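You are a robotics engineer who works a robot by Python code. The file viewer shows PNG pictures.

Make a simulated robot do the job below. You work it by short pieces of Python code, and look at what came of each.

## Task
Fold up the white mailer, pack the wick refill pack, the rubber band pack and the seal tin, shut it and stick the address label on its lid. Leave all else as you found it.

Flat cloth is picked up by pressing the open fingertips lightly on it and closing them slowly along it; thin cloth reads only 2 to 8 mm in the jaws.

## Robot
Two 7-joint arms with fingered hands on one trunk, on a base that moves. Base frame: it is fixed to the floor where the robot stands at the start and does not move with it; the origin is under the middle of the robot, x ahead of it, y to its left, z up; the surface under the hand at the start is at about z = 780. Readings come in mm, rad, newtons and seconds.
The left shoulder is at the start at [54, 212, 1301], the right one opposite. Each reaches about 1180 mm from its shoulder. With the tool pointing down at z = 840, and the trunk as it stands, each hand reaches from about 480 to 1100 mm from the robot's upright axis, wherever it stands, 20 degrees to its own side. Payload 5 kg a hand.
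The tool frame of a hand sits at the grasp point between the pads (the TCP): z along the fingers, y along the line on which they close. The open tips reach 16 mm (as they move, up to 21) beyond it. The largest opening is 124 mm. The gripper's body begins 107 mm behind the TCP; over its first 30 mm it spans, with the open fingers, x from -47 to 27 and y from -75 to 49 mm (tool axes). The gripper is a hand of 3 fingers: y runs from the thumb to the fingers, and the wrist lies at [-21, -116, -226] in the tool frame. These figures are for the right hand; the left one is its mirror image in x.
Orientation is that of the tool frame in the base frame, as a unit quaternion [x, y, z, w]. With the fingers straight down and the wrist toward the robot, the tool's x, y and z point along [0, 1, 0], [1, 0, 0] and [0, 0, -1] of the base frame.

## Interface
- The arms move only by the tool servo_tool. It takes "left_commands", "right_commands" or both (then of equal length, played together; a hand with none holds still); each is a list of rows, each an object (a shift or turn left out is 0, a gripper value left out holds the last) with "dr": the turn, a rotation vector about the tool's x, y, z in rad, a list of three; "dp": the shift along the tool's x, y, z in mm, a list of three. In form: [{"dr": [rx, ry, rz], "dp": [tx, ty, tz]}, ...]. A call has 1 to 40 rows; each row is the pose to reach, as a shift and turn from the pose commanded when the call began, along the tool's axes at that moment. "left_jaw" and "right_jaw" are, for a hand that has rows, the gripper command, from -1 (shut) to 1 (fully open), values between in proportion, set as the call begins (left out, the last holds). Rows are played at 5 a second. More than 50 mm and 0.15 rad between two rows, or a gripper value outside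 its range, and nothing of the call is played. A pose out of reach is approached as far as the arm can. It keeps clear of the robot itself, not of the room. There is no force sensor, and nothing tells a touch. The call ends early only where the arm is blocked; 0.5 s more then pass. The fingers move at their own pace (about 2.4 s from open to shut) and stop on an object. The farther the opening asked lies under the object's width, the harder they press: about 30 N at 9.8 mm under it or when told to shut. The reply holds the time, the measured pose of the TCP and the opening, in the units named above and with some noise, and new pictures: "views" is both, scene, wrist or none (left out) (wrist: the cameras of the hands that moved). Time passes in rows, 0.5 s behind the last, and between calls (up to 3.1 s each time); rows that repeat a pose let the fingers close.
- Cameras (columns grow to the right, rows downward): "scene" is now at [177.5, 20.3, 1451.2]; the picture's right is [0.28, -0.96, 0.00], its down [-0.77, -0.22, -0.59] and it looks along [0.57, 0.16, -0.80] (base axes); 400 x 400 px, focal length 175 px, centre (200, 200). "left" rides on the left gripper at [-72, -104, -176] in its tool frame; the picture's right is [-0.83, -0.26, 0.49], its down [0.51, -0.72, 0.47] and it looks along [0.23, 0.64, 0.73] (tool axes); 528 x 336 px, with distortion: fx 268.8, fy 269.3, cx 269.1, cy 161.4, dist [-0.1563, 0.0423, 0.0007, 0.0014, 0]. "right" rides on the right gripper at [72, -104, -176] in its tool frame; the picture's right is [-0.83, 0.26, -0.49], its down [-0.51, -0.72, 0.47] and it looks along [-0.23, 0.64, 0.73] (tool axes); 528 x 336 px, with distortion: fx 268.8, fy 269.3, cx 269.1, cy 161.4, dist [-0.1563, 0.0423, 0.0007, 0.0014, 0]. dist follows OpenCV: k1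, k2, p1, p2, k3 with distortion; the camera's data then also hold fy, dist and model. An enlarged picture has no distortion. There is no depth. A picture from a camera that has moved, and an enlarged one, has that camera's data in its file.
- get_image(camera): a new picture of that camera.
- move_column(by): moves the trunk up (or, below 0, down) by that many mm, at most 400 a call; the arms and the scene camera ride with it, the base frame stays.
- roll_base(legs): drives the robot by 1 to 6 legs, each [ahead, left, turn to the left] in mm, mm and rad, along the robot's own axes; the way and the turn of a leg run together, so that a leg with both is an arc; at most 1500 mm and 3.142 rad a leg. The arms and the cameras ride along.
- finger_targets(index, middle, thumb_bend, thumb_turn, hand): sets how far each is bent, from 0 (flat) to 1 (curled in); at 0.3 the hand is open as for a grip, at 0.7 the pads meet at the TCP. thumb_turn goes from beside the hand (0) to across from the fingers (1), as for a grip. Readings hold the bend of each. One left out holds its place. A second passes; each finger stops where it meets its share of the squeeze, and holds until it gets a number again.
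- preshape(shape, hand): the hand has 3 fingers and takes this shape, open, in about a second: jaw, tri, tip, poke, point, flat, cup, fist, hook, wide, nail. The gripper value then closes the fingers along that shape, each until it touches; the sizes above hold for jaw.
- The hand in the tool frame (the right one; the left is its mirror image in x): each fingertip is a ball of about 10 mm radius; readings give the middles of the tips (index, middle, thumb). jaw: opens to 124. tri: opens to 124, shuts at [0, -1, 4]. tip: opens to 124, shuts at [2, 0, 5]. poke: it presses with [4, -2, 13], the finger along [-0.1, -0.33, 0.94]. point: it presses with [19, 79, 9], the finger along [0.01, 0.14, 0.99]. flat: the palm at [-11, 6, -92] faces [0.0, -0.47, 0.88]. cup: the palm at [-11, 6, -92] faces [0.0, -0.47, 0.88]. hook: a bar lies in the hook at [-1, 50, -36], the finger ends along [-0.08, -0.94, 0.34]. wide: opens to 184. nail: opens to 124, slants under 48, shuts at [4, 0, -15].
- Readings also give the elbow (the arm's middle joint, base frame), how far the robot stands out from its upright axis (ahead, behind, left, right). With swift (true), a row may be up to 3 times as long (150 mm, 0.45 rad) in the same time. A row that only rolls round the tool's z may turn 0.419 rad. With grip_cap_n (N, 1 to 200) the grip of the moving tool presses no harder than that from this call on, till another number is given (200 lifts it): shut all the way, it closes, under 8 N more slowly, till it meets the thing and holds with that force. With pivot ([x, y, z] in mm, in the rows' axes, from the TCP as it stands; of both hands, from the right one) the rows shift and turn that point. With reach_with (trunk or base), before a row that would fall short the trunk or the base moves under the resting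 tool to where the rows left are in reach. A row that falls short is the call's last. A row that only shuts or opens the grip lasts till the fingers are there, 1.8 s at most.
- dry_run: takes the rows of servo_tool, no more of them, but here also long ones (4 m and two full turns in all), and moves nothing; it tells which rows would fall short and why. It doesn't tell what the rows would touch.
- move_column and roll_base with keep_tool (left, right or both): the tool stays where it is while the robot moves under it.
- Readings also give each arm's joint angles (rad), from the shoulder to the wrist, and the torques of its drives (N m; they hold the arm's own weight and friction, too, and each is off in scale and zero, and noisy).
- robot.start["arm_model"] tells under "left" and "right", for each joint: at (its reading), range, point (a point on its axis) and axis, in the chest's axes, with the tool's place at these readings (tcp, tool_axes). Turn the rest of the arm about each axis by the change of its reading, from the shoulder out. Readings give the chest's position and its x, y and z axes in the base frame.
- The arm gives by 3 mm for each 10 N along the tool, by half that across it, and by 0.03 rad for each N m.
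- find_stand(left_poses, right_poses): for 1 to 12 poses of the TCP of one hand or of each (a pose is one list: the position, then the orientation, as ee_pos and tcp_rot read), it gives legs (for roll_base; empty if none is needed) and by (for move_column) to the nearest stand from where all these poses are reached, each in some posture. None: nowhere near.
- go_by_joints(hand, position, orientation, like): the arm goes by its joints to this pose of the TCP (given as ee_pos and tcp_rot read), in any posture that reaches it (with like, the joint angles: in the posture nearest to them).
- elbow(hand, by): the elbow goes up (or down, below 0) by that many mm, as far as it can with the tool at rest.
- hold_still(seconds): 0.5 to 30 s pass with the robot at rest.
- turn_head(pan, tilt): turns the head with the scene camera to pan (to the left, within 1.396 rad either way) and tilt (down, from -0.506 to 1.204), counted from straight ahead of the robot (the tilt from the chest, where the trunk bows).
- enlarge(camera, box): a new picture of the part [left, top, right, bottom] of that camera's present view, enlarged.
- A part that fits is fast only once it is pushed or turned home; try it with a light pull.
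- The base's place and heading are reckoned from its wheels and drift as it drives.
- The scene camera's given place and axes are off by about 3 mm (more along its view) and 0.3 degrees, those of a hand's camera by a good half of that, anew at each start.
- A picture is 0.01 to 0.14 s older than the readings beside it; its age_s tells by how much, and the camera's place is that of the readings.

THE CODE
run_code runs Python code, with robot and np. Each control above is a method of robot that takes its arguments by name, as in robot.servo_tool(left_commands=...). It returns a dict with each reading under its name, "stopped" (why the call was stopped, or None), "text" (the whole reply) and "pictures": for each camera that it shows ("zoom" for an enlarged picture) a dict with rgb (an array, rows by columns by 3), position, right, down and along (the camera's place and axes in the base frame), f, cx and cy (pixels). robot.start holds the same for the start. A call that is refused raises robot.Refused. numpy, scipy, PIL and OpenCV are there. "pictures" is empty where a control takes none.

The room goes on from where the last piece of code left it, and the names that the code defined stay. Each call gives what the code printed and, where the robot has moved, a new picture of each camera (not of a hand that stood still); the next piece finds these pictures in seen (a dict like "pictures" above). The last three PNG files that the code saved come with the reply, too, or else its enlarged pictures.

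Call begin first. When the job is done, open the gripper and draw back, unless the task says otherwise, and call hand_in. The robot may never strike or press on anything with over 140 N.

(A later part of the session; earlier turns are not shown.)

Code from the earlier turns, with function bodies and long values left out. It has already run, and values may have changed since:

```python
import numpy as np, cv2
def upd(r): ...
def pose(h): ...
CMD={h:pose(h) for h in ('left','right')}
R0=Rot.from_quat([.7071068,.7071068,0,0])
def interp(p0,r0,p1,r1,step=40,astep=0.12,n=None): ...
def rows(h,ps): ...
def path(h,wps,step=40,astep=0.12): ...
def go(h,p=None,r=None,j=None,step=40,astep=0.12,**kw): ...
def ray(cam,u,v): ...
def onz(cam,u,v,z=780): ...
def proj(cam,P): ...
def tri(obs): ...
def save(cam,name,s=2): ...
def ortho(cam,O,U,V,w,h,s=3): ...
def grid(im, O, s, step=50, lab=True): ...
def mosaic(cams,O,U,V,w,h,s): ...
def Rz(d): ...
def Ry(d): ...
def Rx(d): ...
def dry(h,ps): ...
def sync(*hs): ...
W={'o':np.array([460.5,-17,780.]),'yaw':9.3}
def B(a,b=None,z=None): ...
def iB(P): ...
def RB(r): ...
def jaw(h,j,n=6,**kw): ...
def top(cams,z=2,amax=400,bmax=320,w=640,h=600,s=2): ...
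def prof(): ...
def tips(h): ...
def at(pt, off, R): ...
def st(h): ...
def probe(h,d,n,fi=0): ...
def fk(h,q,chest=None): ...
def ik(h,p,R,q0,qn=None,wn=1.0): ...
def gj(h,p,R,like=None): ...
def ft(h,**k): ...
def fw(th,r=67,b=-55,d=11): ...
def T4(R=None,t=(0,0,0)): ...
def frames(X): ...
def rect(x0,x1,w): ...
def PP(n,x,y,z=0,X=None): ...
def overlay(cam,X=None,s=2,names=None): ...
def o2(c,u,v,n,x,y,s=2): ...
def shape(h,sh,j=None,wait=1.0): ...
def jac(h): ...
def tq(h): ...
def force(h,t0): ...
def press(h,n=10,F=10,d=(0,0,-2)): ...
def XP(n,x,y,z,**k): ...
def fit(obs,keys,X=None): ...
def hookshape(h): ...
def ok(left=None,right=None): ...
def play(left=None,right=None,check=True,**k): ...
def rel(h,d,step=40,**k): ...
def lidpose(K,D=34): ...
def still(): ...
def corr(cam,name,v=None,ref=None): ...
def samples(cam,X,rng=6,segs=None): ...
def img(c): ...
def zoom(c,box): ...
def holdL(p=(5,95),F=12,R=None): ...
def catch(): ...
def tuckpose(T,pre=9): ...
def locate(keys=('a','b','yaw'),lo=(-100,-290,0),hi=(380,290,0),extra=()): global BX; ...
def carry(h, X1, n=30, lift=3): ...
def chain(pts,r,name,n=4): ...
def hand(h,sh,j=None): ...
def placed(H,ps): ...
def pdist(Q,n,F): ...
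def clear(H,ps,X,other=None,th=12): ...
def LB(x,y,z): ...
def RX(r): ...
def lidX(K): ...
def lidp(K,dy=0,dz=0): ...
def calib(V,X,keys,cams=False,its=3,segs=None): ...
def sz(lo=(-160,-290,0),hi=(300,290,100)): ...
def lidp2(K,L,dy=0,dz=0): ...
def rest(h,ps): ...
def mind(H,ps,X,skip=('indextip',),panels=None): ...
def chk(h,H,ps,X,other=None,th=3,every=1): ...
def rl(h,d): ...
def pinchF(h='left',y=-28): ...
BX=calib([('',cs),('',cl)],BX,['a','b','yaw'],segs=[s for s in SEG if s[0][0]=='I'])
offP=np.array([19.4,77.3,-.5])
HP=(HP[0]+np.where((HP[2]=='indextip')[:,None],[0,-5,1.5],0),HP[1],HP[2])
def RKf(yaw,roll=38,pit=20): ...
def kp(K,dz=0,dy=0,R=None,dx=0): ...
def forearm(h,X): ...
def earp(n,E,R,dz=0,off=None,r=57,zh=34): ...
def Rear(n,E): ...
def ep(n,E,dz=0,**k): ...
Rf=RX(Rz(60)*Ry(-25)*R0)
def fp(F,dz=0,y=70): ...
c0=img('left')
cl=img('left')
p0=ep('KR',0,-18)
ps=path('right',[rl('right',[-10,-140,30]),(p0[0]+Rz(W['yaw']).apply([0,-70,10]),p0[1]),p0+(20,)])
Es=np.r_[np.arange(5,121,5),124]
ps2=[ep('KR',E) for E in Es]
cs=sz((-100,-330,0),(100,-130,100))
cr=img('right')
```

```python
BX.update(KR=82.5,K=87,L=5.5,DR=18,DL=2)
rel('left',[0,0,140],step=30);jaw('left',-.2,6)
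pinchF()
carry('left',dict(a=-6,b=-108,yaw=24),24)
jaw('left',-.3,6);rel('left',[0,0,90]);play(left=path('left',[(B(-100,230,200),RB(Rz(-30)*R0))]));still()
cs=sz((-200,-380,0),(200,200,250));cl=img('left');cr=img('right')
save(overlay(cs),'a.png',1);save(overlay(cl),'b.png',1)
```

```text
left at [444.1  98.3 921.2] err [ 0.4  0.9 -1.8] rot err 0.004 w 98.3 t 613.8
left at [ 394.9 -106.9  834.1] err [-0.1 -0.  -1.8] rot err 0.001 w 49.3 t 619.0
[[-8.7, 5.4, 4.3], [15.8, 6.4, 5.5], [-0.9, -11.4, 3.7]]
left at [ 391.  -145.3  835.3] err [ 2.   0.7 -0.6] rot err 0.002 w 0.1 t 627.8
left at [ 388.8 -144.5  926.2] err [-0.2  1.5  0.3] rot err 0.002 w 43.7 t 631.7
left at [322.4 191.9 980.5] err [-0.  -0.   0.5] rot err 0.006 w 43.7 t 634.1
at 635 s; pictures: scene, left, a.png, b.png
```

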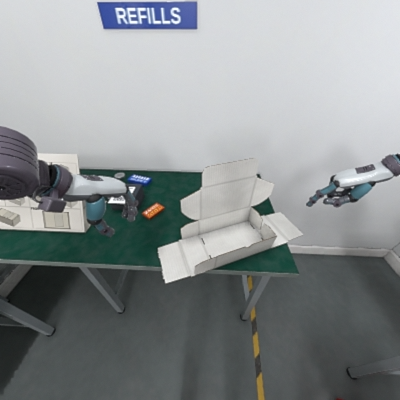

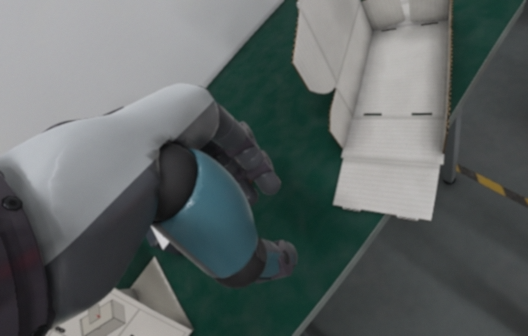

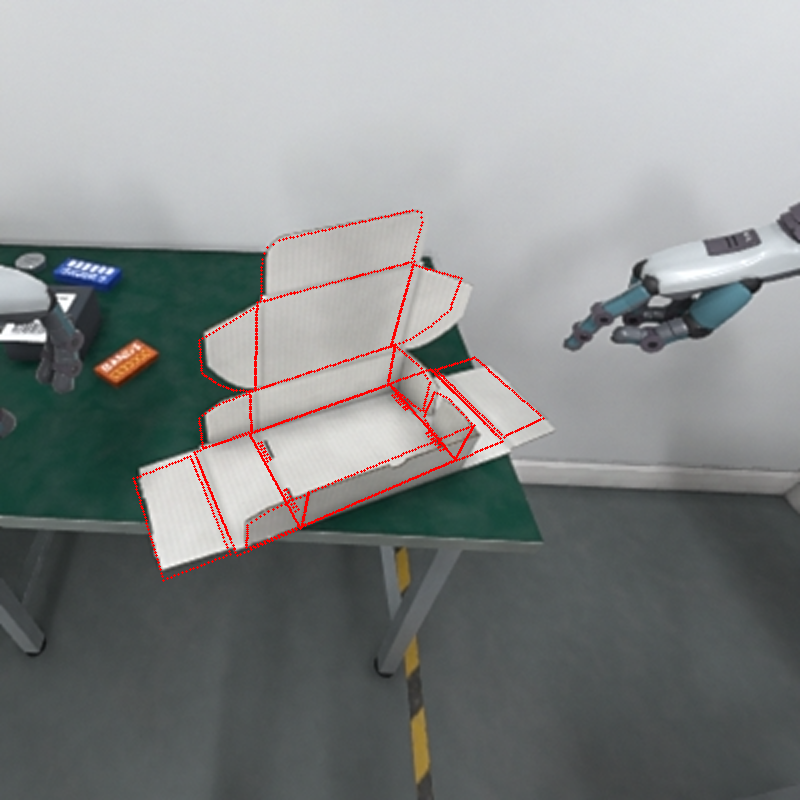

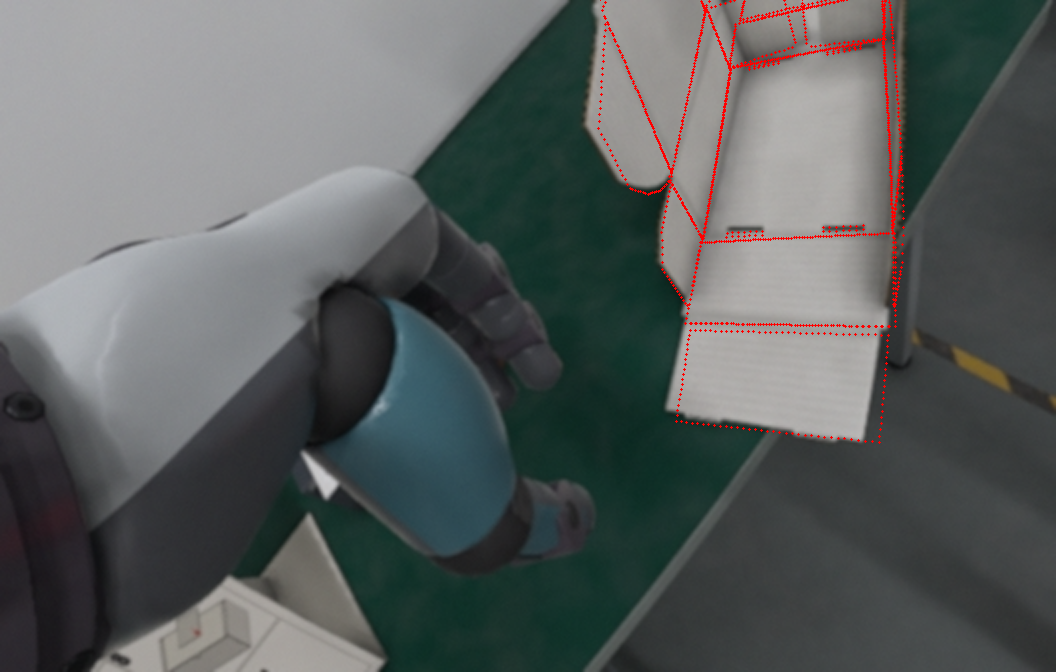

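```python
BX=fit([o2(cl,667,409,'IL',76,-68.5),o2(cl,864,440,'IL',76,68.5),o2(cl,728,229,'base',54,109),o2(cl,864,228,'base',-54,109),o2(cs,554,428,'IR',76,-68.5),o2(cs,162,570,'IL',76,68.5),o2(cs,139,469,'IL',76,-68.5),o2(cl,585,122,'DL',69,-115),o2(cs,477,434,'F',78.5,112.5)],['a','b','yaw','F','DL'])
print(PP('IL',66,42),PP('IL',66,25))
shape('right','jaw')
HRo=hand('right','jaw',1)
for yw in(65,75,85):
    hr=at(LB(-5,-100,14),[0,0,4],RX(Rz(yw)*R0));print(yw,clear(HRo,hr,BX,th=14),[float(x) for x in rest('right',hr)])
```

```text
{'a': -10.3, 'b': -113.6, 'yaw': 20.8, 'F': 86.8, 'DL': -4.2} res [-0.3  0.5 -0.3  0.2 -0.3 -0.2 -0.3 -0.6  0.2  0.3 -0.7  0.9 -0.7  0.8 -0.  -0.5  1.3 -1.1]
[-144.5  121.     1. ] [-128.6  127.     1. ]
right jaw [0.3, 0.3, 0.33, 0.97] [[7.8, 71.3, 3.9], [-15.6, 70.0, 4.7], [0.4, -71.5, 2.0]]
65 middletip/base:2 indextip/base:2 thumbtip/SR:4 middletip/table:4 indextip/table:4 thumbtip/table:6 thumbbase/FR:9 [0.0, 0.63]
75 middletip/base:2 indextip/base:2 thumbtip/SR:4 middletip/table:4 indextip/table:4 thumbtip/table:6 thumbbase/FR:13 [0.0, 0.53]
85 middletip/base:2 indextip/base:2 thumbtip/SR:4 middletip/table:4 indextip/table:4 thumbtip/table:6 wrist/DR:13 [0.0, 0.43]
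at 637 s; pictures: scene
```

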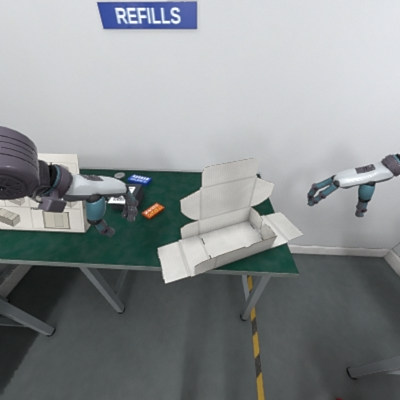

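```python
hr=at(LB(-5,-103,19),[0,0,4],RX(Rz(75)*R0))
ps=path('right',[(hr[0]+Rz(W['yaw']+BX['yaw']).apply([-30,-30,130]),hr[1]),(hr[0]+[0,0,85],hr[1]),hr+(25,)]);chk('right',HRo,ps,BX,th=6)
play(right=ps);print(forearm('right',BX));rel('right',[0,0,-6],quiet=True);press('right',8,17)
shape('left','point');print(offP)
HPl=(HP[0]*[-1,1,1],HP[1],HP[2])
p0=ep('FL',0,-20)
ps=path('left',[(p0[0]+Rz(W['yaw']+BX['yaw']).apply([0,90,90]),p0[1]),p0+(25,)]);chk('left',HPl,ps,BX,th=8)
Es=np.r_[np.arange(5,121,5),125];ps2=[ep('FL',E) for E in Es];chk('left',HPl,ps2,lambda i:{**BX,'FL':Es[i]},placed(HRo,hr),th=5,every=6)
print(ok(left=ps+ps2))
```

```text
right at [ 515.2 -223.7  803.6] err [1.3 0.6 0.6] rot err 0.004 w 117.1 t 642.0
('DR', 60)
cmd [  21.7 -211.7   15. ] err [1.  0.8 1.1] tipz [12.9 12.8 13.4] F [-1.3 -0.6 -2.2]
cmd [  21.7 -211.7   13. ] err [0.8 0.6 3.7] tipz [14.  12.9 13.4] F [-1.4  0.7 -5.9]
cmd [  21.7 -211.7   11. ] err [1.1 0.2 5.2] tipz [13.7 12.6 12.8] F [-0.6  1.8 -9.4]
cmd [  21.7 -211.7    9. ] err [1.5 0.1 7.2] tipz [13.9 13.7 12.5] F [ -1.9   1.4 -11.3]
cmd [  21.7 -211.7    7. ] err [1.4 0.6 9.2] tipz [14.4 13.1 12.5] F [ -1.2   3.2 -16.9]
cmd [  21.7 -211.7    5. ] err [ 1.6  0.3 11.1] tipz [14.3 13.6 12.4] F [ -0.2   3.1 -21.1]
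left point [0.28, 1.0, 0.99, 0.87] [[-18.8, 77.3, 0.4], [14.4, -7.8, -70.2], [-23.1, 37.4, -33.8]]
[19.4 77.3 -0.5]
left 0 index/FL:-1 indextip/FL:0
left 6 indextip/FL:-1 index/FL:0
left 12 indextip/FL:-1 index/FL:2
left 18 indextip/FL:-2 index/FL:2
left 24 indextip/FL:-2 index/FL:2
left hand would fall short: row 2, 3, 4, 5, 6, 7, 8, 9, 10, 11, 12, 13, 14 (row 2: joint 4 at its end (1 is at the shoulder); short by 35.0 mm and 0.105 rad; another posture of the arm reaches the last pose; with reach_with the robot looks for a place from which the rows are in reach)
left fingertips at the last pose, as now bent (base frame): [[402.0, -67.0, 817.0], [367.0, 40.0, 844.0], [370.0, -28.0, 830.0]]
False
at 648 s; pictures: scene, right, left
```

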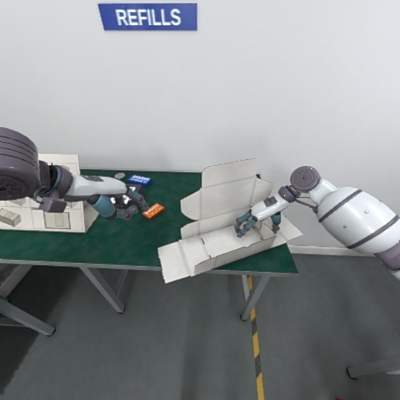

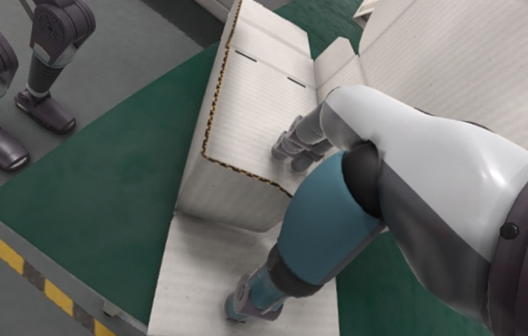

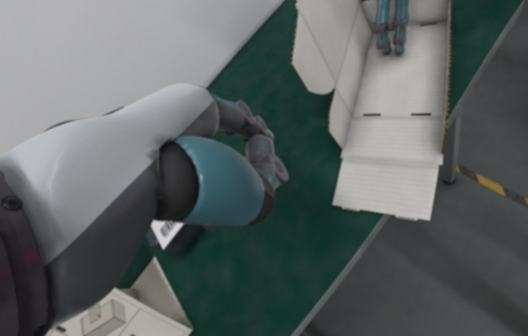

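```python
rel('right',[0,0,28],step=15)
r=upd(robot.move_column(by=130,keep_tool='both'));print(r['stopped'],r['chest position'],[pose(h)[0]-CMD[h][0] for h in CMD]);still();sync()
go('right',*hr,step=10);rel('right',[0,0,-8],quiet=True);press('right',8,14)
ps=path('left',[(p0[0]+Rz(W['yaw']+BX['yaw']).apply([0,70,50]),p0[1]),p0+(25,)]);chk('left',HPl,ps,BX,th=8)
print(ok(left=ps+ps2))
```

```text
right at [ 514.  -223.6  811.9] err [ 0.1  0.7 -1.1] rot err 0.002 w 120.3 t 651.3
None [-160.4, -103.3, 1314.6] [array([0.7, 0.3, 1. ]), array([-0.3, -0.2, -2.2])]
right at [ 514.7 -224.5  804.7] err [ 0.8 -0.2  1.7] rot err 0.003 w 118.6 t 655.1
cmd [  21.7 -211.7   13. ] err [1.8 0.4 3.7] tipz [13.9 13.4 13.5] F [ 0.3 -0.1 -1. ]
cmd [  21.7 -211.7   11. ] err [1.9 0.2 5.9] tipz [14.  13.7 14.5] F [ 1.3  1.2 -4.5]
cmd [  21.7 -211.7    9. ] err [ 2.5 -0.3  6.7] tipz [13.3 11.7 12.9] F [ 0.9  1.7 -7.9]
cmd [  21.7 -211.7    7. ] err [ 2.  -0.5  8.3] tipz [13.4 12.1 11.1] F [  1.9   2.7 -12.4]
cmd [  21.7 -211.7    5. ] err [ 1.4 -0.1 11.8] tipz [15.  13.3 12.4] F [  2.    2.1 -14.1]
True
at 659 s; pictures: scene, right
```

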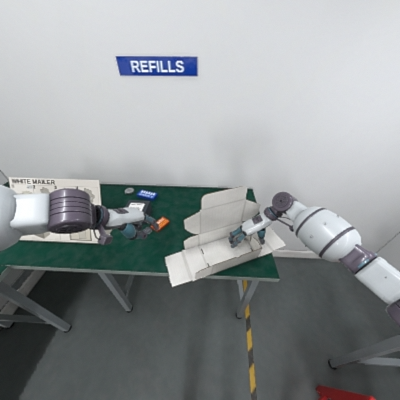

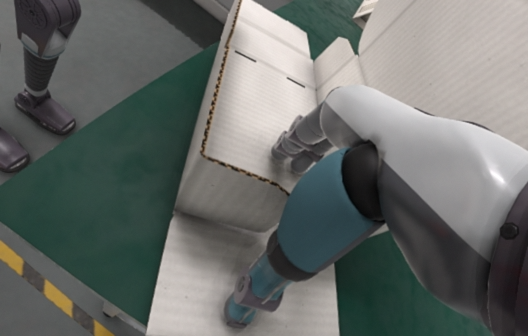

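```python
play(left=ps);play(left=path('left',[ep('FL',0)],7)+ps2);c1=img('right')
play(left=[ep('FL',E) for E in np.arange(118,9,-7)]);still()
BX['FL']=86
c2=img('right');cs=sz((-160,-100,0),(60,100,100))
save(overlay(c1,{**BX,'FL':124}),'a.png',1);save(overlay(c2),'b.png',1);save(overlay(cs),'c.png',1)
```

```text
left at [248.5  20.2 778.7] err [-0.5 -0.6 -1.4] rot err 0.008 w 0.0 t 662.1
left at [376.3  -0.4 783.1] err [-1.  -1.5 -1.7] rot err 0.007 w 119.1 t 668.1
left at [278.1  39.3 781.5] err [-1.  -0.3 -0.4] rot err 0.004 w 0.1 t 671.9
at 673 s; pictures: scene, right, left, a.png, b.png, c.png
```

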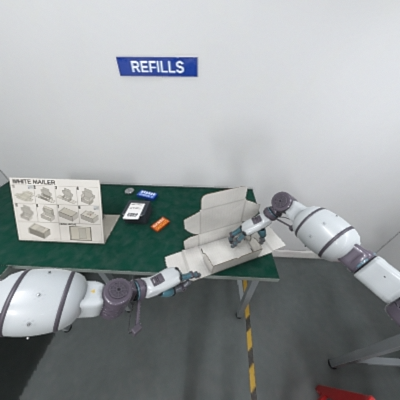

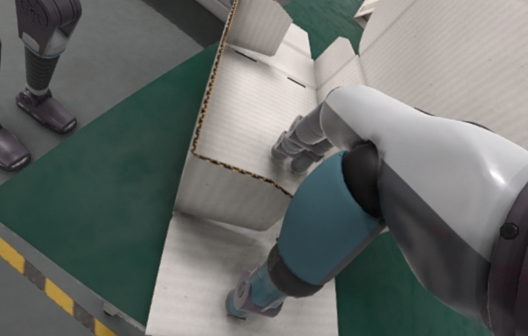

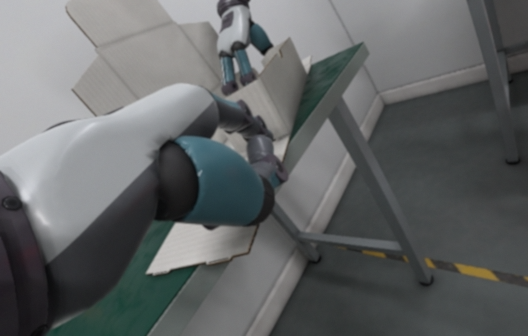

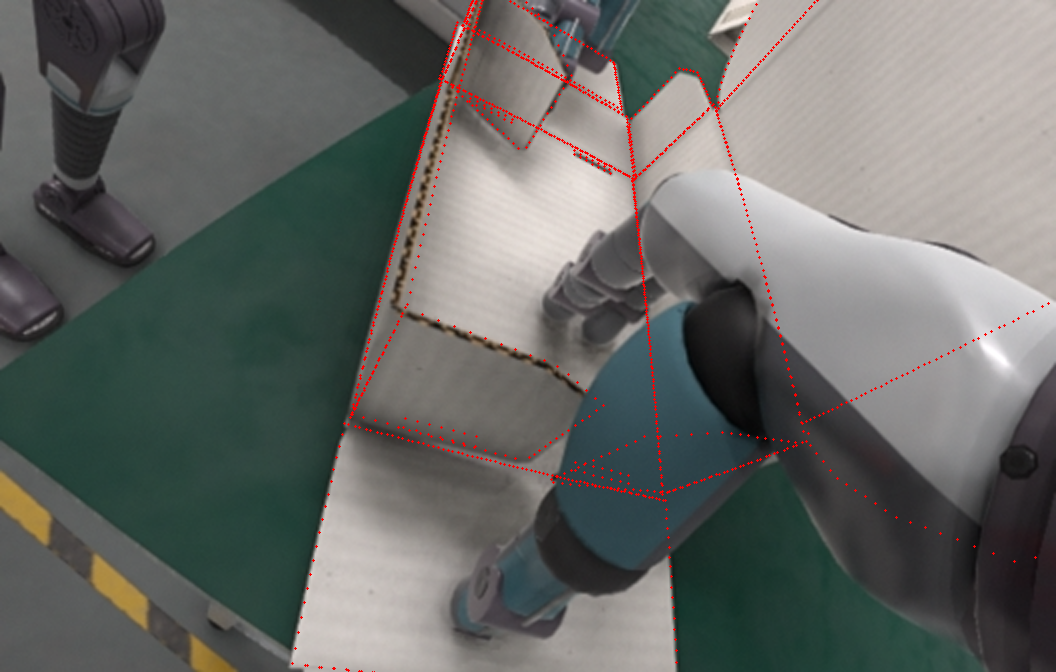

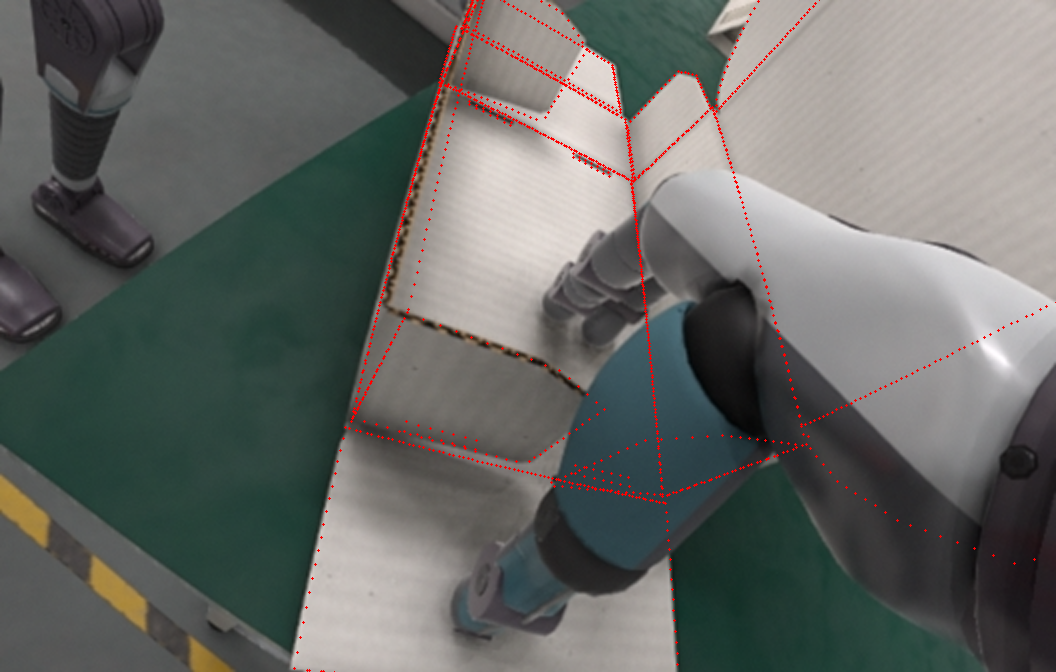

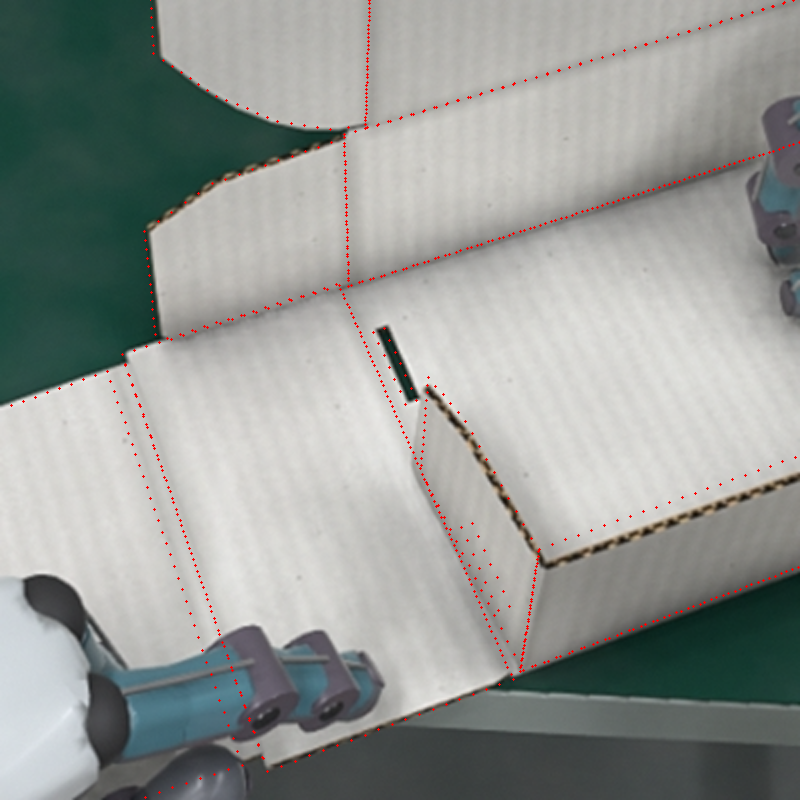

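```python
offPl=offP*[-1,1,1]
Rf=RX(Rz(-58)*Ry(-25)*R0)
def fp(F,dz=0,y=-88): return at(XP('F',62,y,-11.5+dz,F=F),offPl,Rf)
ps=path('left',[ep('FL',0,-30),fp(82,-30),fp(82)+(8,),fp(93)+(5,),fp(80)+(5,),fp(80,-30)]);chk('left',HPl,ps[:6],BX,th=2)
play(left=ps)
p0=ep('KL',0,-18)
ps=path('left',[rl('left',[0,150,30]),(p0[0]+Rz(W['yaw']+BX['yaw']).apply([0,70,10]),p0[1]),p0+(20,)]);chk('left',HPl,ps,BX,th=6)
Es=np.r_[np.arange(5,126,5),127];ps2=[ep('KL',E) for E in Es];chk('left',HPl,ps2,lambda i:{**BX,'KL':Es[i]},placed(HRo,hr),th=5,every=5)
print(ok(left=ps+ps2))
Q=np.vstack([placed(HPl,p)[0] for p in ps]);print(Q.min(0),Q.max(0))
```

```text
left at [259.2 -70.6 802.5] err [-1.3 -0.5  0.8] rot err 0.008 w 119.0 t 678.1
left 0 index/KL:-1 indextip/KL:-1
left 5 indextip/KL:-1 index/KL:0
left 10 indextip/KL:-2 index/KL:1
left 15 indextip/KL:-2 index/KL:2
left 20 indextip/KL:-2 index/KL:2
left 25 thumbtip/FL:-1 indextip/KL:-1 index/KL:3
True
[-440.6  -42.6   34.1] [ 48.  418.4 207.5]
at 678 s; pictures: scene, left
```

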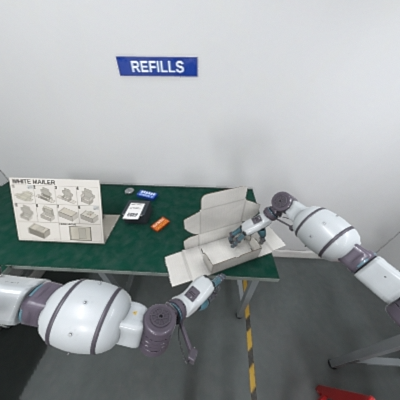

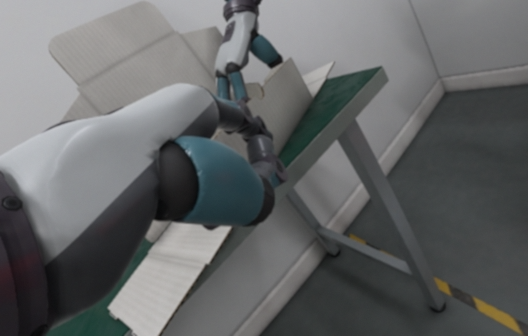

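```python
def Rear(n,E):
    y={'FR':np.interp(E,[0,90],[72,85]),'KR':np.interp(E,[0,30,110],[94,92,76])}[n[0]+'R']
    return RX(Rz(y if n[1]=='R' else -y)*Ry(-25)*R0)
ps2=[ep('KL',E) for E in Es];chk('left',HPl,ps2[-2:],lambda i:{**BX,'KL':126},th=8)
play(left=ps);play(left=path('left',[ep('KL',0)],6)+ps2)
play(left=[ep('KL',E) for E in np.arange(118,57,-6)])
play(left=path('left',[rl('left',[0,130,60])]));still()
BX.update(KL=86,F=86)
c2=img('right');cs=sz((-160,-100,0),(60,100,100))
save(overlay(c2),'b.png',1);save(overlay(cs),'c.png',1)
```

```text
left 0 indextip/KL:0 index/KL:3
left 1 indextip/KL:-2 index/KL:1
left at [458.3 136.8 779.3] err [-1.2 -1.4 -1. ] rot err 0.004 w 119.0 t 683.7
left at [407.2  19.6 785. ] err [-1.4  1.1  0.4] rot err 0.006 w 119.0 t 690.0
left at [396.1  84.7 784.2] err [-0.7 -0.4  0.2] rot err 0.006 w 119.0 t 692.7
left at [330.3 197.8 844.3] err [-1.2  0.2  0.3] rot err 0.006 w 119.0 t 694.1
at 695 s; pictures: scene, left, b.png, c.png
```

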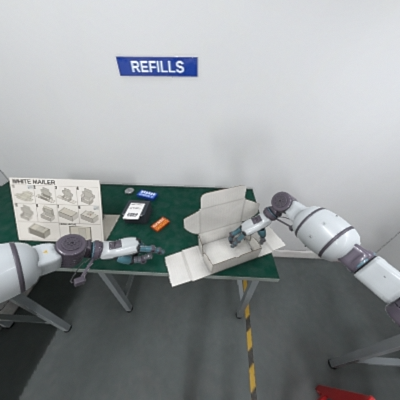

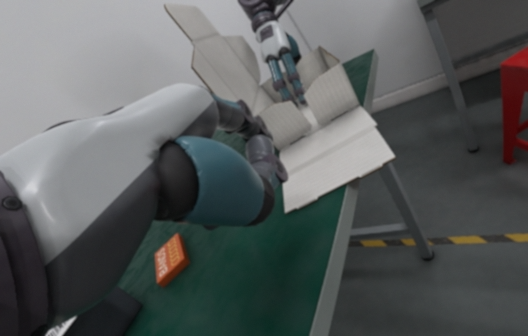

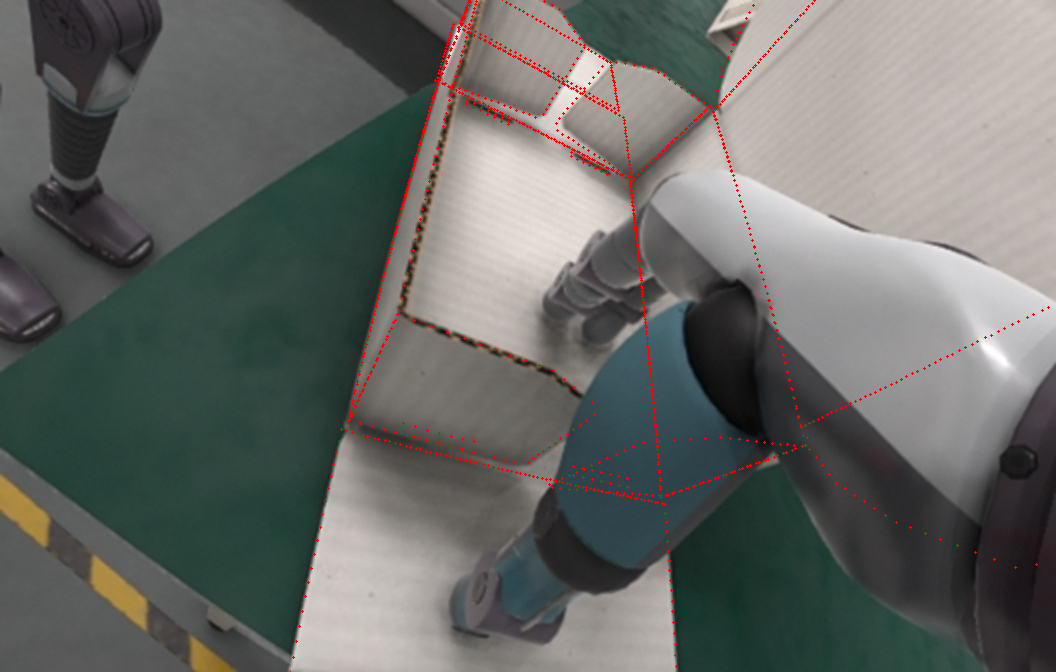

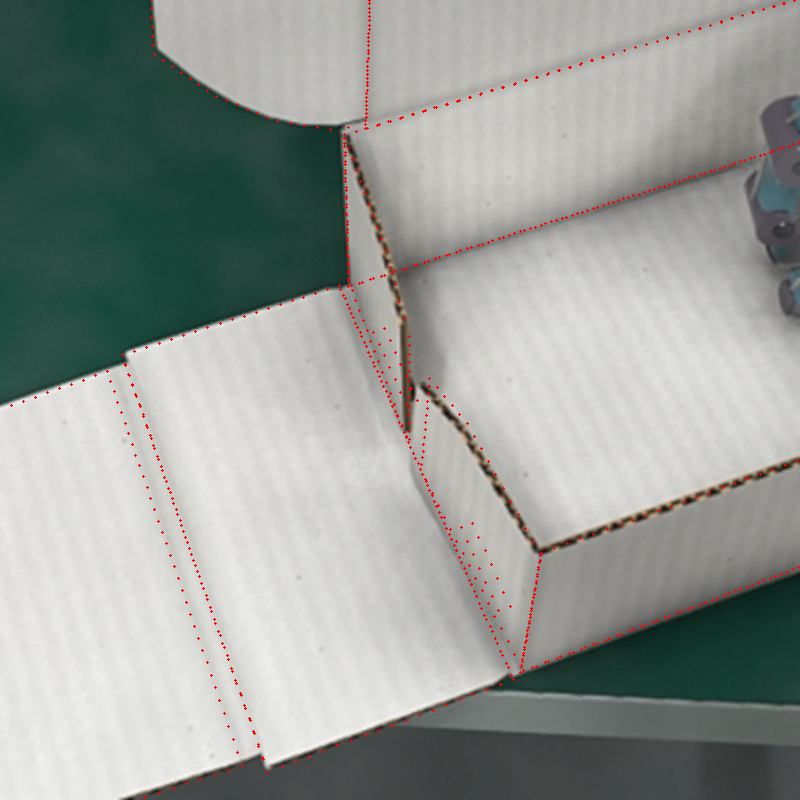

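```python
BX.update(K=85.5,FL=85,KL=85)
play(left=path('left',[rl('left',[-30,50,60])]))
offT=hookshape('left');HH=hand('left','hook')
def wingX(s,Sg,I=None): return {**BX,'S'+s:Sg,'I'+s:min(.85*Sg,27) if I is None else I}
def wp(s,Sg,I=None,dx=0,dz=0,y=None):
    g=1 if s=='L' else -1
    y=np.interp(Sg,[0,30],[42,25]) if y is None else y
    return at(PP('I'+s,65+dx,g*y,-11.5+dz,wingX(s,Sg,I)),offT,RX(Rz(-90*g)*Ry(-np.interp(Sg,[0,40,90],[42,35,25]))*R0))
ps=path('left',[wp('L',0,dx=50,dz=110),wp('L',0,dx=50,dz=-8),wp('L',0,dz=-8)+(12,)]);chk('left',HH,ps,BX,th=6)
Ss=np.arange(0,91,3.);ps2=[wp('L',s) for s in Ss];chk('left',HH,ps2,lambda i:wingX('L',Ss[i]),placed(HRo,hr),th=8,every=3)
print(ok(left=ps+ps2))
```

```text
left at [279.  226.6 903.9] err [-1.5  0.8 -0.1] rot err 0.006 w 119.0 t 697.8
left nail [0.66, 0.93, 0.47, 1.0] [[-2.9, 31.7, -13.7], [12.7, -3.7, -56.8], [-2.2, -32.6, -17.6]]
[[-15.2, 118.7, -30.1], [14.9, 131.3, -24.1], [-3.6, -33.2, -17.0]]
left 0 thumbtip/IL:1 thumb/IL:8
left 3 thumbtip/IL:0
left 6 thumbtip/IL:0
left 9 thumbtip/IL:0
left 12 thumbtip/IL:0
left 15 thumbtip/IL:0
left 18 thumbtip/IL:-1
left 21 thumbtip/IL:-1
left 24 thumbtip/IL:-1
left 27 thumbtip/IL:-1
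left 30 thumbtip/IL:-1
True
at 708 s; pictures: scene, left
```

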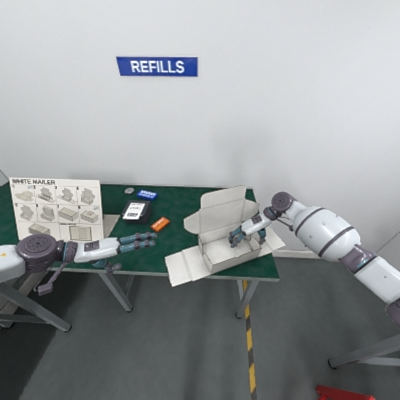

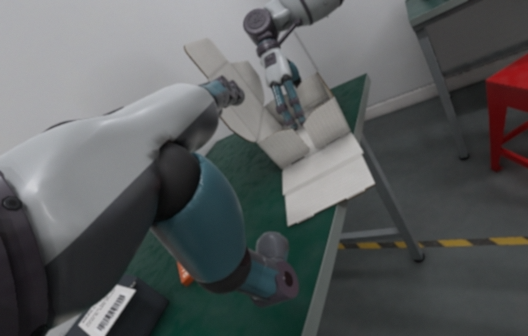

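```python
def wq(s,Sg,I=None): return wp(s,Sg,I,dx=np.interp(Sg,[5,30],[0,-5]),y=40)
play(left=ps)
play(left=[wq('L',s) for s in np.arange(0,51,2.5)]);st('left')
c2=img('right');cs=sz((-160,-100,0),(60,150,150))
save(overlay(c2,wingX('L',50)),'a.png',1);save(overlay(cs,wingX('L',50)),'b.png',1)
```

```text
left at [318.3  46.9 769.9] err [ 0.5 -0.  -1.2] rot err 0.004 w 137.8 t 712.8
left at [354.5 -14.4 907.4] err [-1.8  1.   0.4] rot err 0.007 w 138.2 t 717.5
left bend [0.0, 0.0, 0.37, 1.0] tips(tool) [[-17.0, 118.8, -30.9], [14.9, 131.3, -24.1], [-2.3, -32.9, -16.6]] 
  tips(work) [[-88.3, -61.7, 218.5], [-53.4, -63.5, 219.8], [-116.9, 54.6, 123.2]] q [1.548, 0.986, -1.796, 2.087, -0.421, -0.009, 1.525]
at 718 s; pictures: scene, left, a.png, b.png
```

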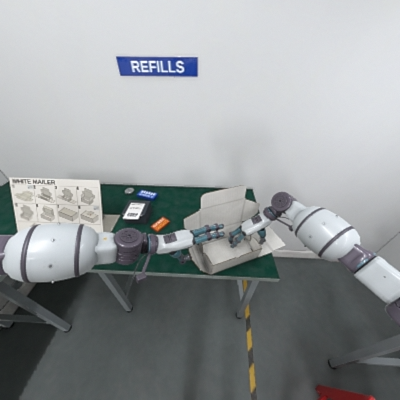

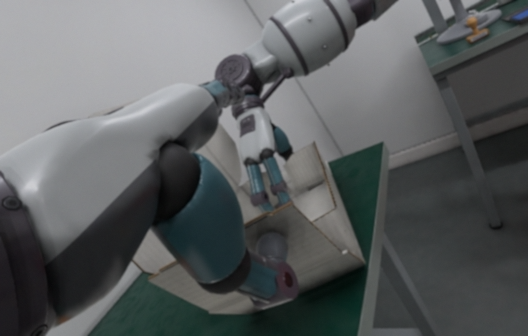

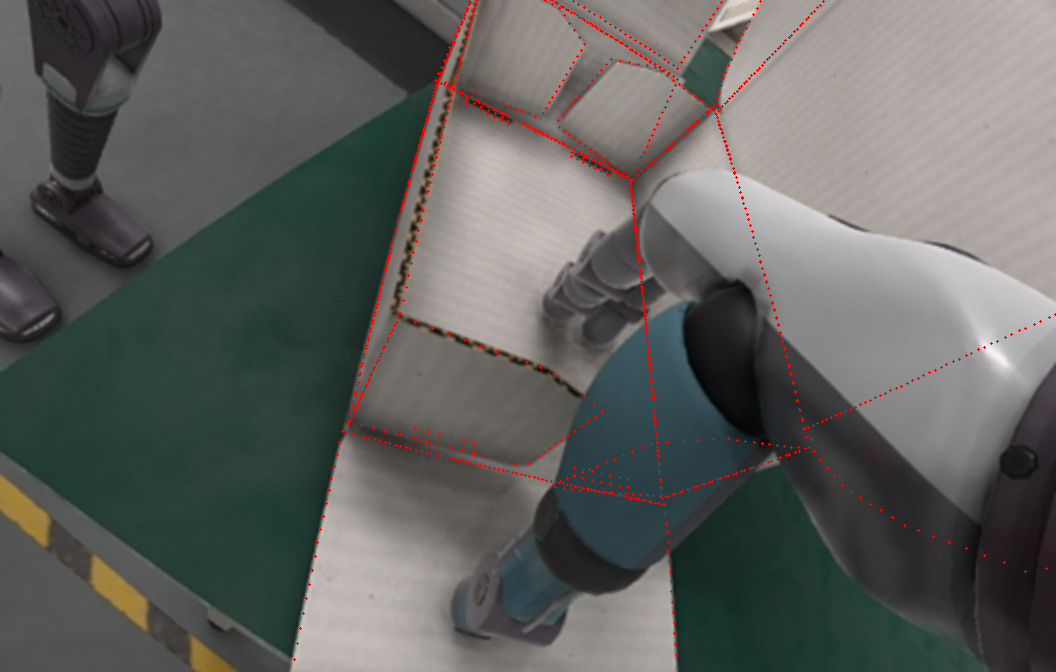

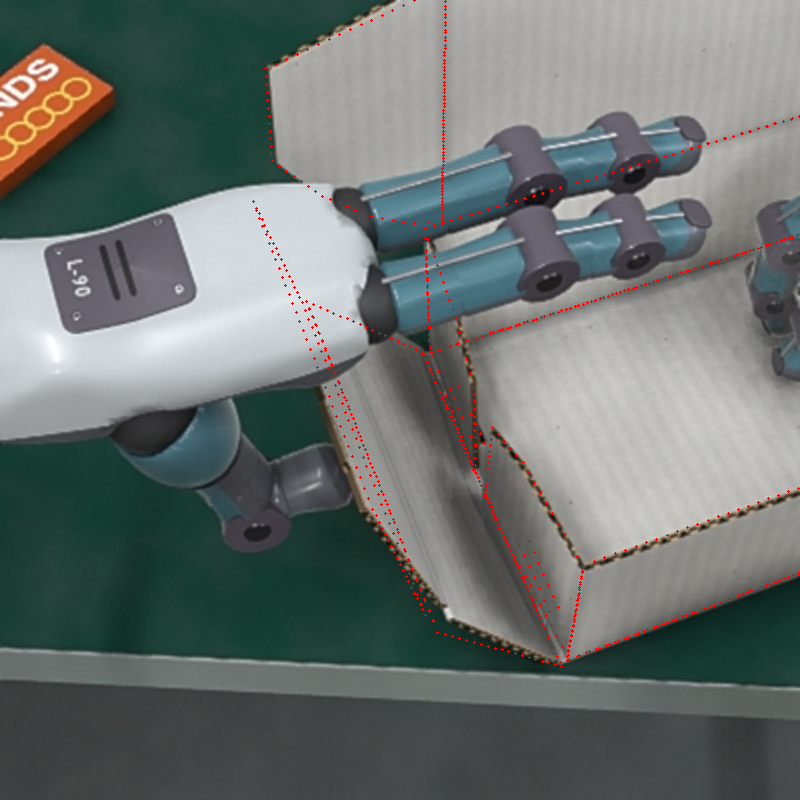

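```python
def wq(s,Sg,I=None,pit=None):
    g=1 if s=='L' else -1;X=wingX(s,Sg,I)
    if pit is None: pit=np.interp(Sg,[0,40,90],[42,35,28])
    return at(PP('I'+s,65+np.interp(Sg,[5,30],[0,-5]),g*40,-11.5,X),offT,RX(Rz(-90*g)*Ry(-pit)*R0))
seq=[(s,22) for s in np.arange(54,91,3.)]+[(90,i) for i in np.arange(26,75,4.)]
ps2=[wq('L',*s) for s in seq];chk('left',HH,ps2,lambda i:wingX('L',*seq[i]),placed(HRo,hr),th=10,every=3)
print(ok(left=ps2))
```

```text
left 0 thumbtip/IL:-1
left 3 thumbtip/IL:-1
left 6 thumbtip/IL:-1
left 9 thumbtip/IL:-1
left 12 thumbtip/IL:-1
left 15 thumbtip/IL:-1
left 18 thumbtip/IL:-1 thumb/IL:10
left 21 thumbtip/IL:-1 thumb/IL:5
left 24 thumbtip/IL:-1 thumb/IL:0
True
at 720 s; pictures: scene
```

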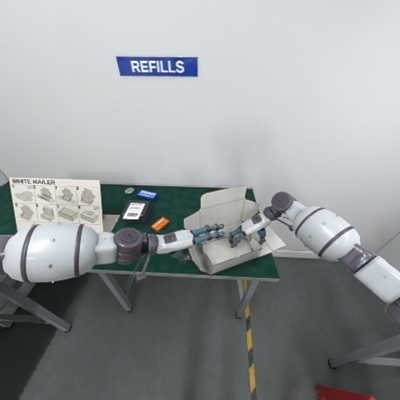

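```python
play(left=ps2[:-1]);st('left')
c2=img('right');save(overlay(c2,wingX('L',90,70)),'a.png',1)
back=[(90-50*k,70-70*k) for k in np.linspace(0,1,16)[1:]]
play(left=[wq('L',*s,pit=28) for s in back]);play(left=path('left',[rl('left',[0,70,70])]));still()
c2=img('right');cs=sz((-160,-100,0),(60,150,150));cl=img('left')
save(overlay(cl,wingX('L',57,12)),'b.png',1);save(overlay(cs,wingX('L',57,12)),'c.png',1)
```

```text
left at [ 421.7 -131.2  898.8] err [-2.2  0.7  1.6] rot err 0.003 w 138.2 t 727.1
left bend [0.0, 0.0, 0.37, 1.0] tips(tool) [[-17.4, 118.7, -31.2], [14.9, 131.3, -24.1], [-2.3, -32.9, -16.6]] 
  tips(work) [[-38.6, -195.5, 202.0], [-3.3, -197.5, 201.7], [-69.5, -71.3, 118.0]] q [1.777, 0.628, -2.009, 1.936, -0.271, -0.185, 1.607]
left at [336.1  20.2 865.5] err [ 0.   0.7 -0.8] rot err 0.004 w 137.7 t 731.1
left at [298.7  78.8 935.1] err [-2.2 -1.2 -1.2] rot err 0.005 w 137.7 t 732.2
at 733 s; pictures: scene, left, a.png, b.png, c.png
```

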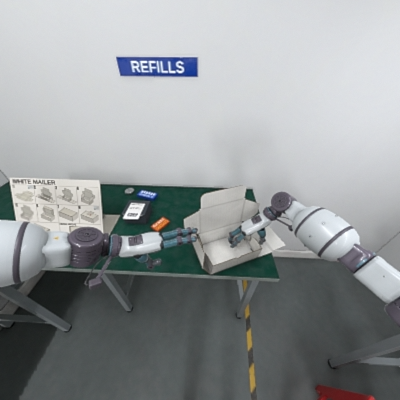

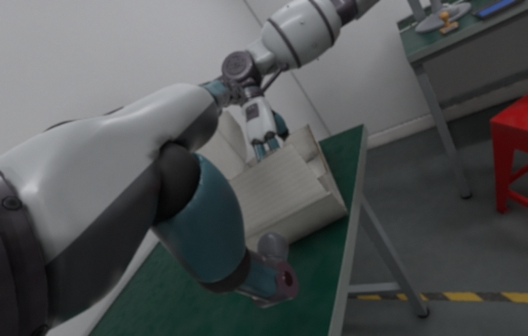

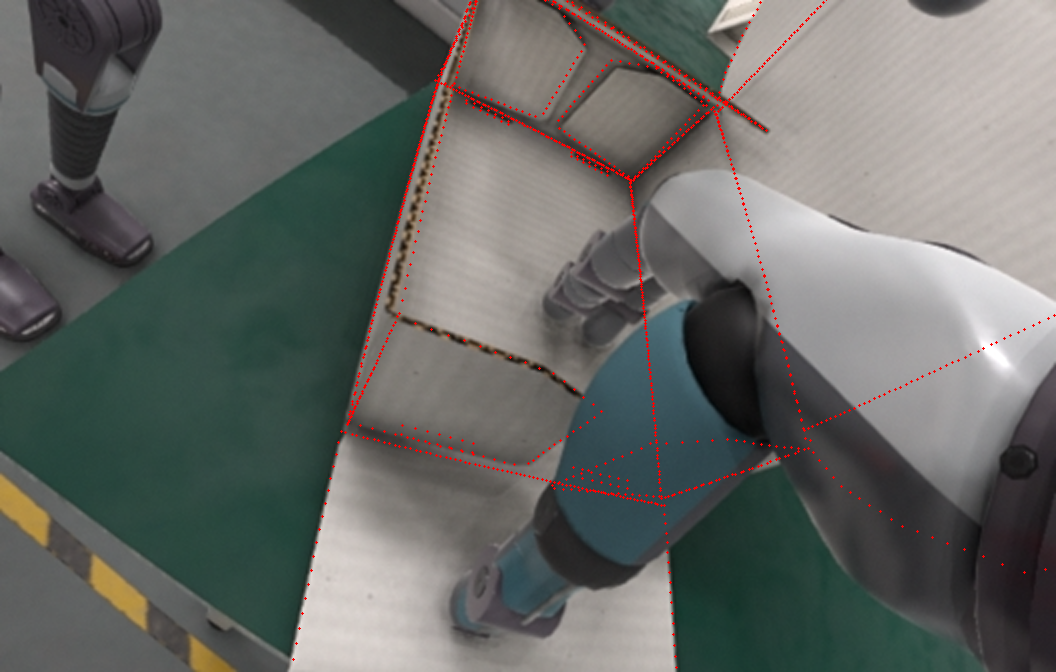

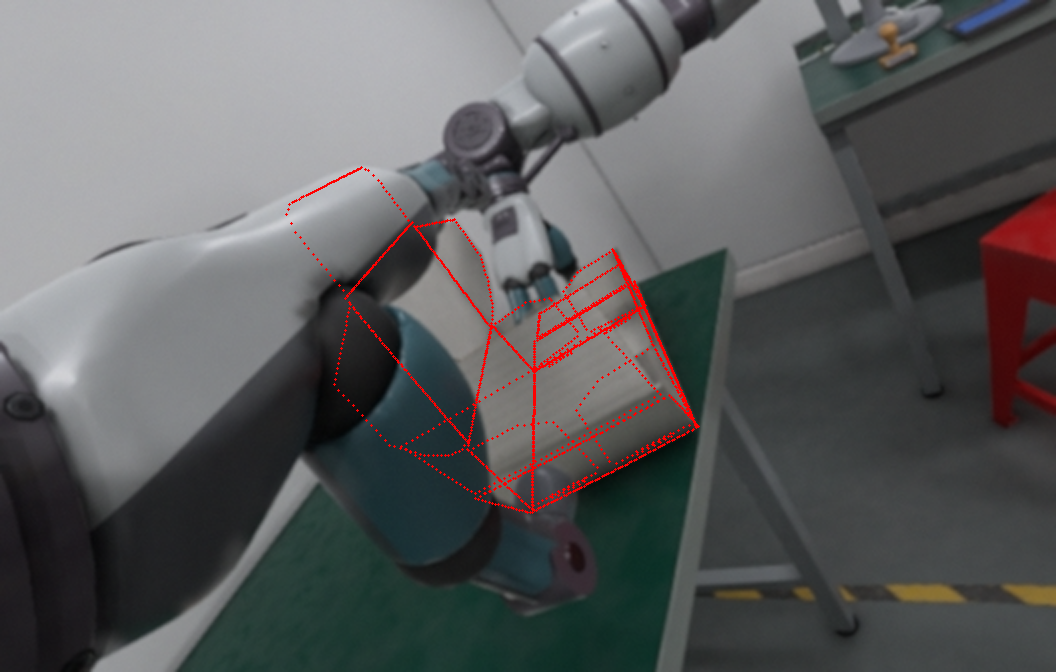

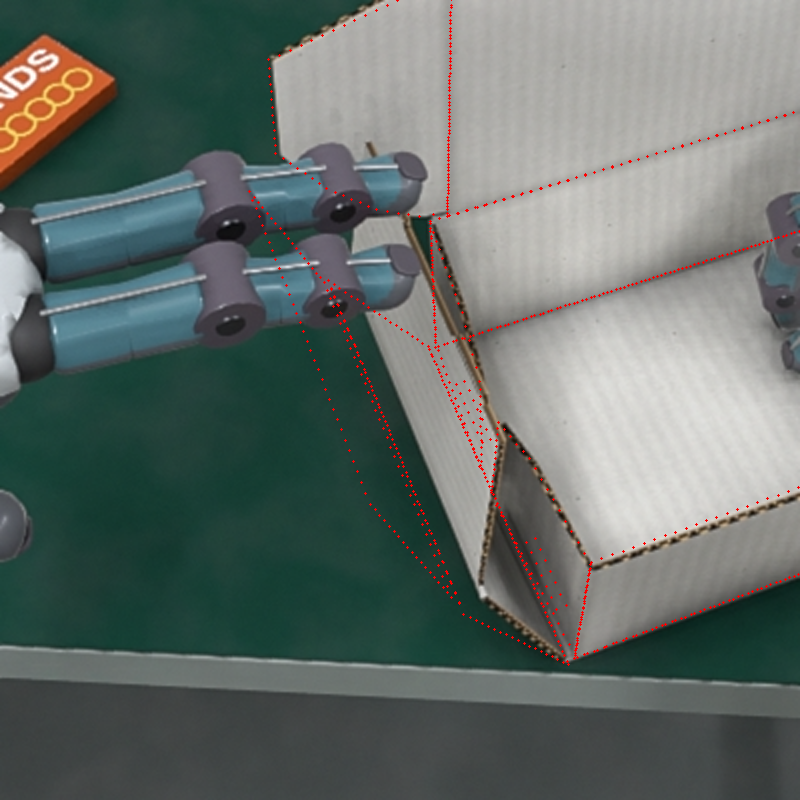

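```python
BX=fit([o2(cs,482,594,'SL',79,76),o2(cs,504,436,'IL',76,68.5),o2(cs,368,143,'IL',76,-68.5),o2(cs,591,567,'F',78.5,-112.5),o2(cs,432,218,'K',78.5,112.5)],['SL','IL','F','K'],{**BX,'SL':64,'IL':40})
def jtips(j): # fingers' y, thumb's y in the tool frame
    w=62*(j+1);return w/2+9.8,-(w/2+10.5)
def roll(s,Sg,I,r=55,zt=None,pit=None,dist=None,ac=-8,dz=0,dt=0):
    # fingertips on the inner panel, thumb outside the outer wall ; returns pose, jaw
    g=1 if s=='L' else -1;X={**BX,'a':0,'b':0,'yaw':0,'S'+s:Sg,'I'+s:I}
    f=PP('I'+s,r,0,-11.3+dz,X);f=np.array([f[1]*g,f[2]])
    if zt is not None:
        t=np.array([115.5+11.5+dt,zt]);d=f-t;dist=np.linalg.norm(d);pit=np.degrees(np.arctan2(d[1],-d[0]))
    j=(dist-20.3)/62-1;yf=jtips(j)[0]
    return at(LB(ac,g*f[0],f[1]),[0,yf,4.5],RX(Rz(-90*g)*Ry(-pit)*R0)),j,pit,dist
hr_p=placed(HRo,hr)
for a in [dict(Sg=64,I=40,r=64,pit=45,dist=88),dict(Sg=77,I=55,r=62,pit=45,dist=88),dict(Sg=90,I=68,r=60,pit=44,dist=88),dict(Sg=90,I=80,r=57,pit=40,dist=88),dict(Sg=90,I=90,zt=48),dict(Sg=90,I=105,zt=48),dict(Sg=90,I=120,zt=46),dict(Sg=90,I=135,zt=43),dict(Sg=90,I=150,zt=38),dict(Sg=90,I=165,zt=33),dict(Sg=90,I=180,zt=30)]:
    ps_,j,pit,dist=roll('L',**a);print(a,round(j,2),round(pit),round(dist),clear(hand('left','jaw',j),ps_,wingX('L',a['Sg'],a['I']),hr_p,th=8),[float(x) for x in rest('left',ps_)])
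```

```text
{'SL': 63.9, 'IL': 33.2, 'F': 84.8, 'K': 84.8} res [ 1.9  2.5  0.6  2.5 -0.2 -1.4  0.8 -0.4 -1.4  0.7]
{'Sg': 64, 'I': 40, 'r': 64, 'pit': 45, 'dist': 88} 0.09 45 88 middletip/IL:0 indextip/IL:0 middle/IL:5 [0.0, 0.55]
{'Sg': 77, 'I': 55, 'r': 62, 'pit': 45, 'dist': 88} 0.09 45 88 middletip/IL:0 indextip/IL:0 [0.0, 0.59]
{'Sg': 90, 'I': 68, 'r': 60, 'pit': 44, 'dist': 88} 0.09 44 88 thumbtip/FL:-5 thumbtip/SL:-2 middletip/IL:0 indextip/IL:0 thumbtip/KL:7 [0.0, 0.65]
{'Sg': 90, 'I': 80, 'r': 57, 'pit': 40, 'dist': 88} 0.09 40 88 thumbtip/FL:-4 thumbtip/SL:-1 middletip/IL:-1 indextip/IL:-1 thumbtip/KL:7 [0.0, 0.65]
{'Sg': 90, 'I': 90, 'zt': 48} 0.06 34 86 thumbtip/FL:-2 middletip/IL:-1 indextip/IL:-1 thumbtip/SL:1 thumbtip/KL:8 [0.0, 0.63]
{'Sg': 90, 'I': 105, 'zt': 48} -0.04 24 80 thumbtip/FL:-2 middletip/IL:-1 indextip/IL:-1 thumbtip/SL:1 thumb/FL:7 thumbtip/KL:8 [0.0, 0.52]
{'Sg': 90, 'I': 120, 'zt': 46} -0.15 16 73 thumbtip/FL:-3 middletip/IL:-1 indextip/IL:-1 thumbtip/SL:0 thumb/FL:5 thumbtip/KL:7 thumb/SL:8 [0.0, 0.3]
{'Sg': 90, 'I': 135, 'zt': 43} -0.28 8 65 thumbtip/FL:-3 middletip/IL:-1 indextip/IL:-1 thumbtip/SL:0 thumb/FL:3 thumb/SL:6 thumbtip/KL:7 [0.0, 0.14]
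{'Sg': 90, 'I': 150, 'zt': 38} -0.44 2 55 thumbtip/FL:-3 middletip/IL:-1 indextip/IL:-1 thumbtip/SL:0 thumb/FL:2 thumb/SL:5 thumbtip/KL:7 thumb/PL:8 [0.0, 0.04]
{'Sg': 90, 'I': 165, 'zt': 33} -0.63 -3 43 thumbtip/FL:-3 middletip/IL:-1 indextip/IL:-1 thumbtip/SL:0 thumb/FL:2 thumb/SL:5 thumbtip/KL:6 index/IL:7 thumbbase/SL:8 thumb/PL:8 thumbbase/PL:8 [23.2, 0.01]
{'Sg': 90, 'I': 180, 'zt': 30} -0.85 -10 30 thumbtip/FL:-3 middletip/IL:-1 indextip/IL:-1 thumbtip/SL:0 thumb/FL:2 thumbbase/SL:5 middletip/SL:5 thumb/SL:5 indextip/SL:5 thumbbase/PL:5 thumbtip/KL:6 thumb/PL:6 index/IL:6 thumbtip/IL:7 indextip/FL:8 [24.6, 0.01]
at 733 s; pictures: none, as the robot has not moved
```

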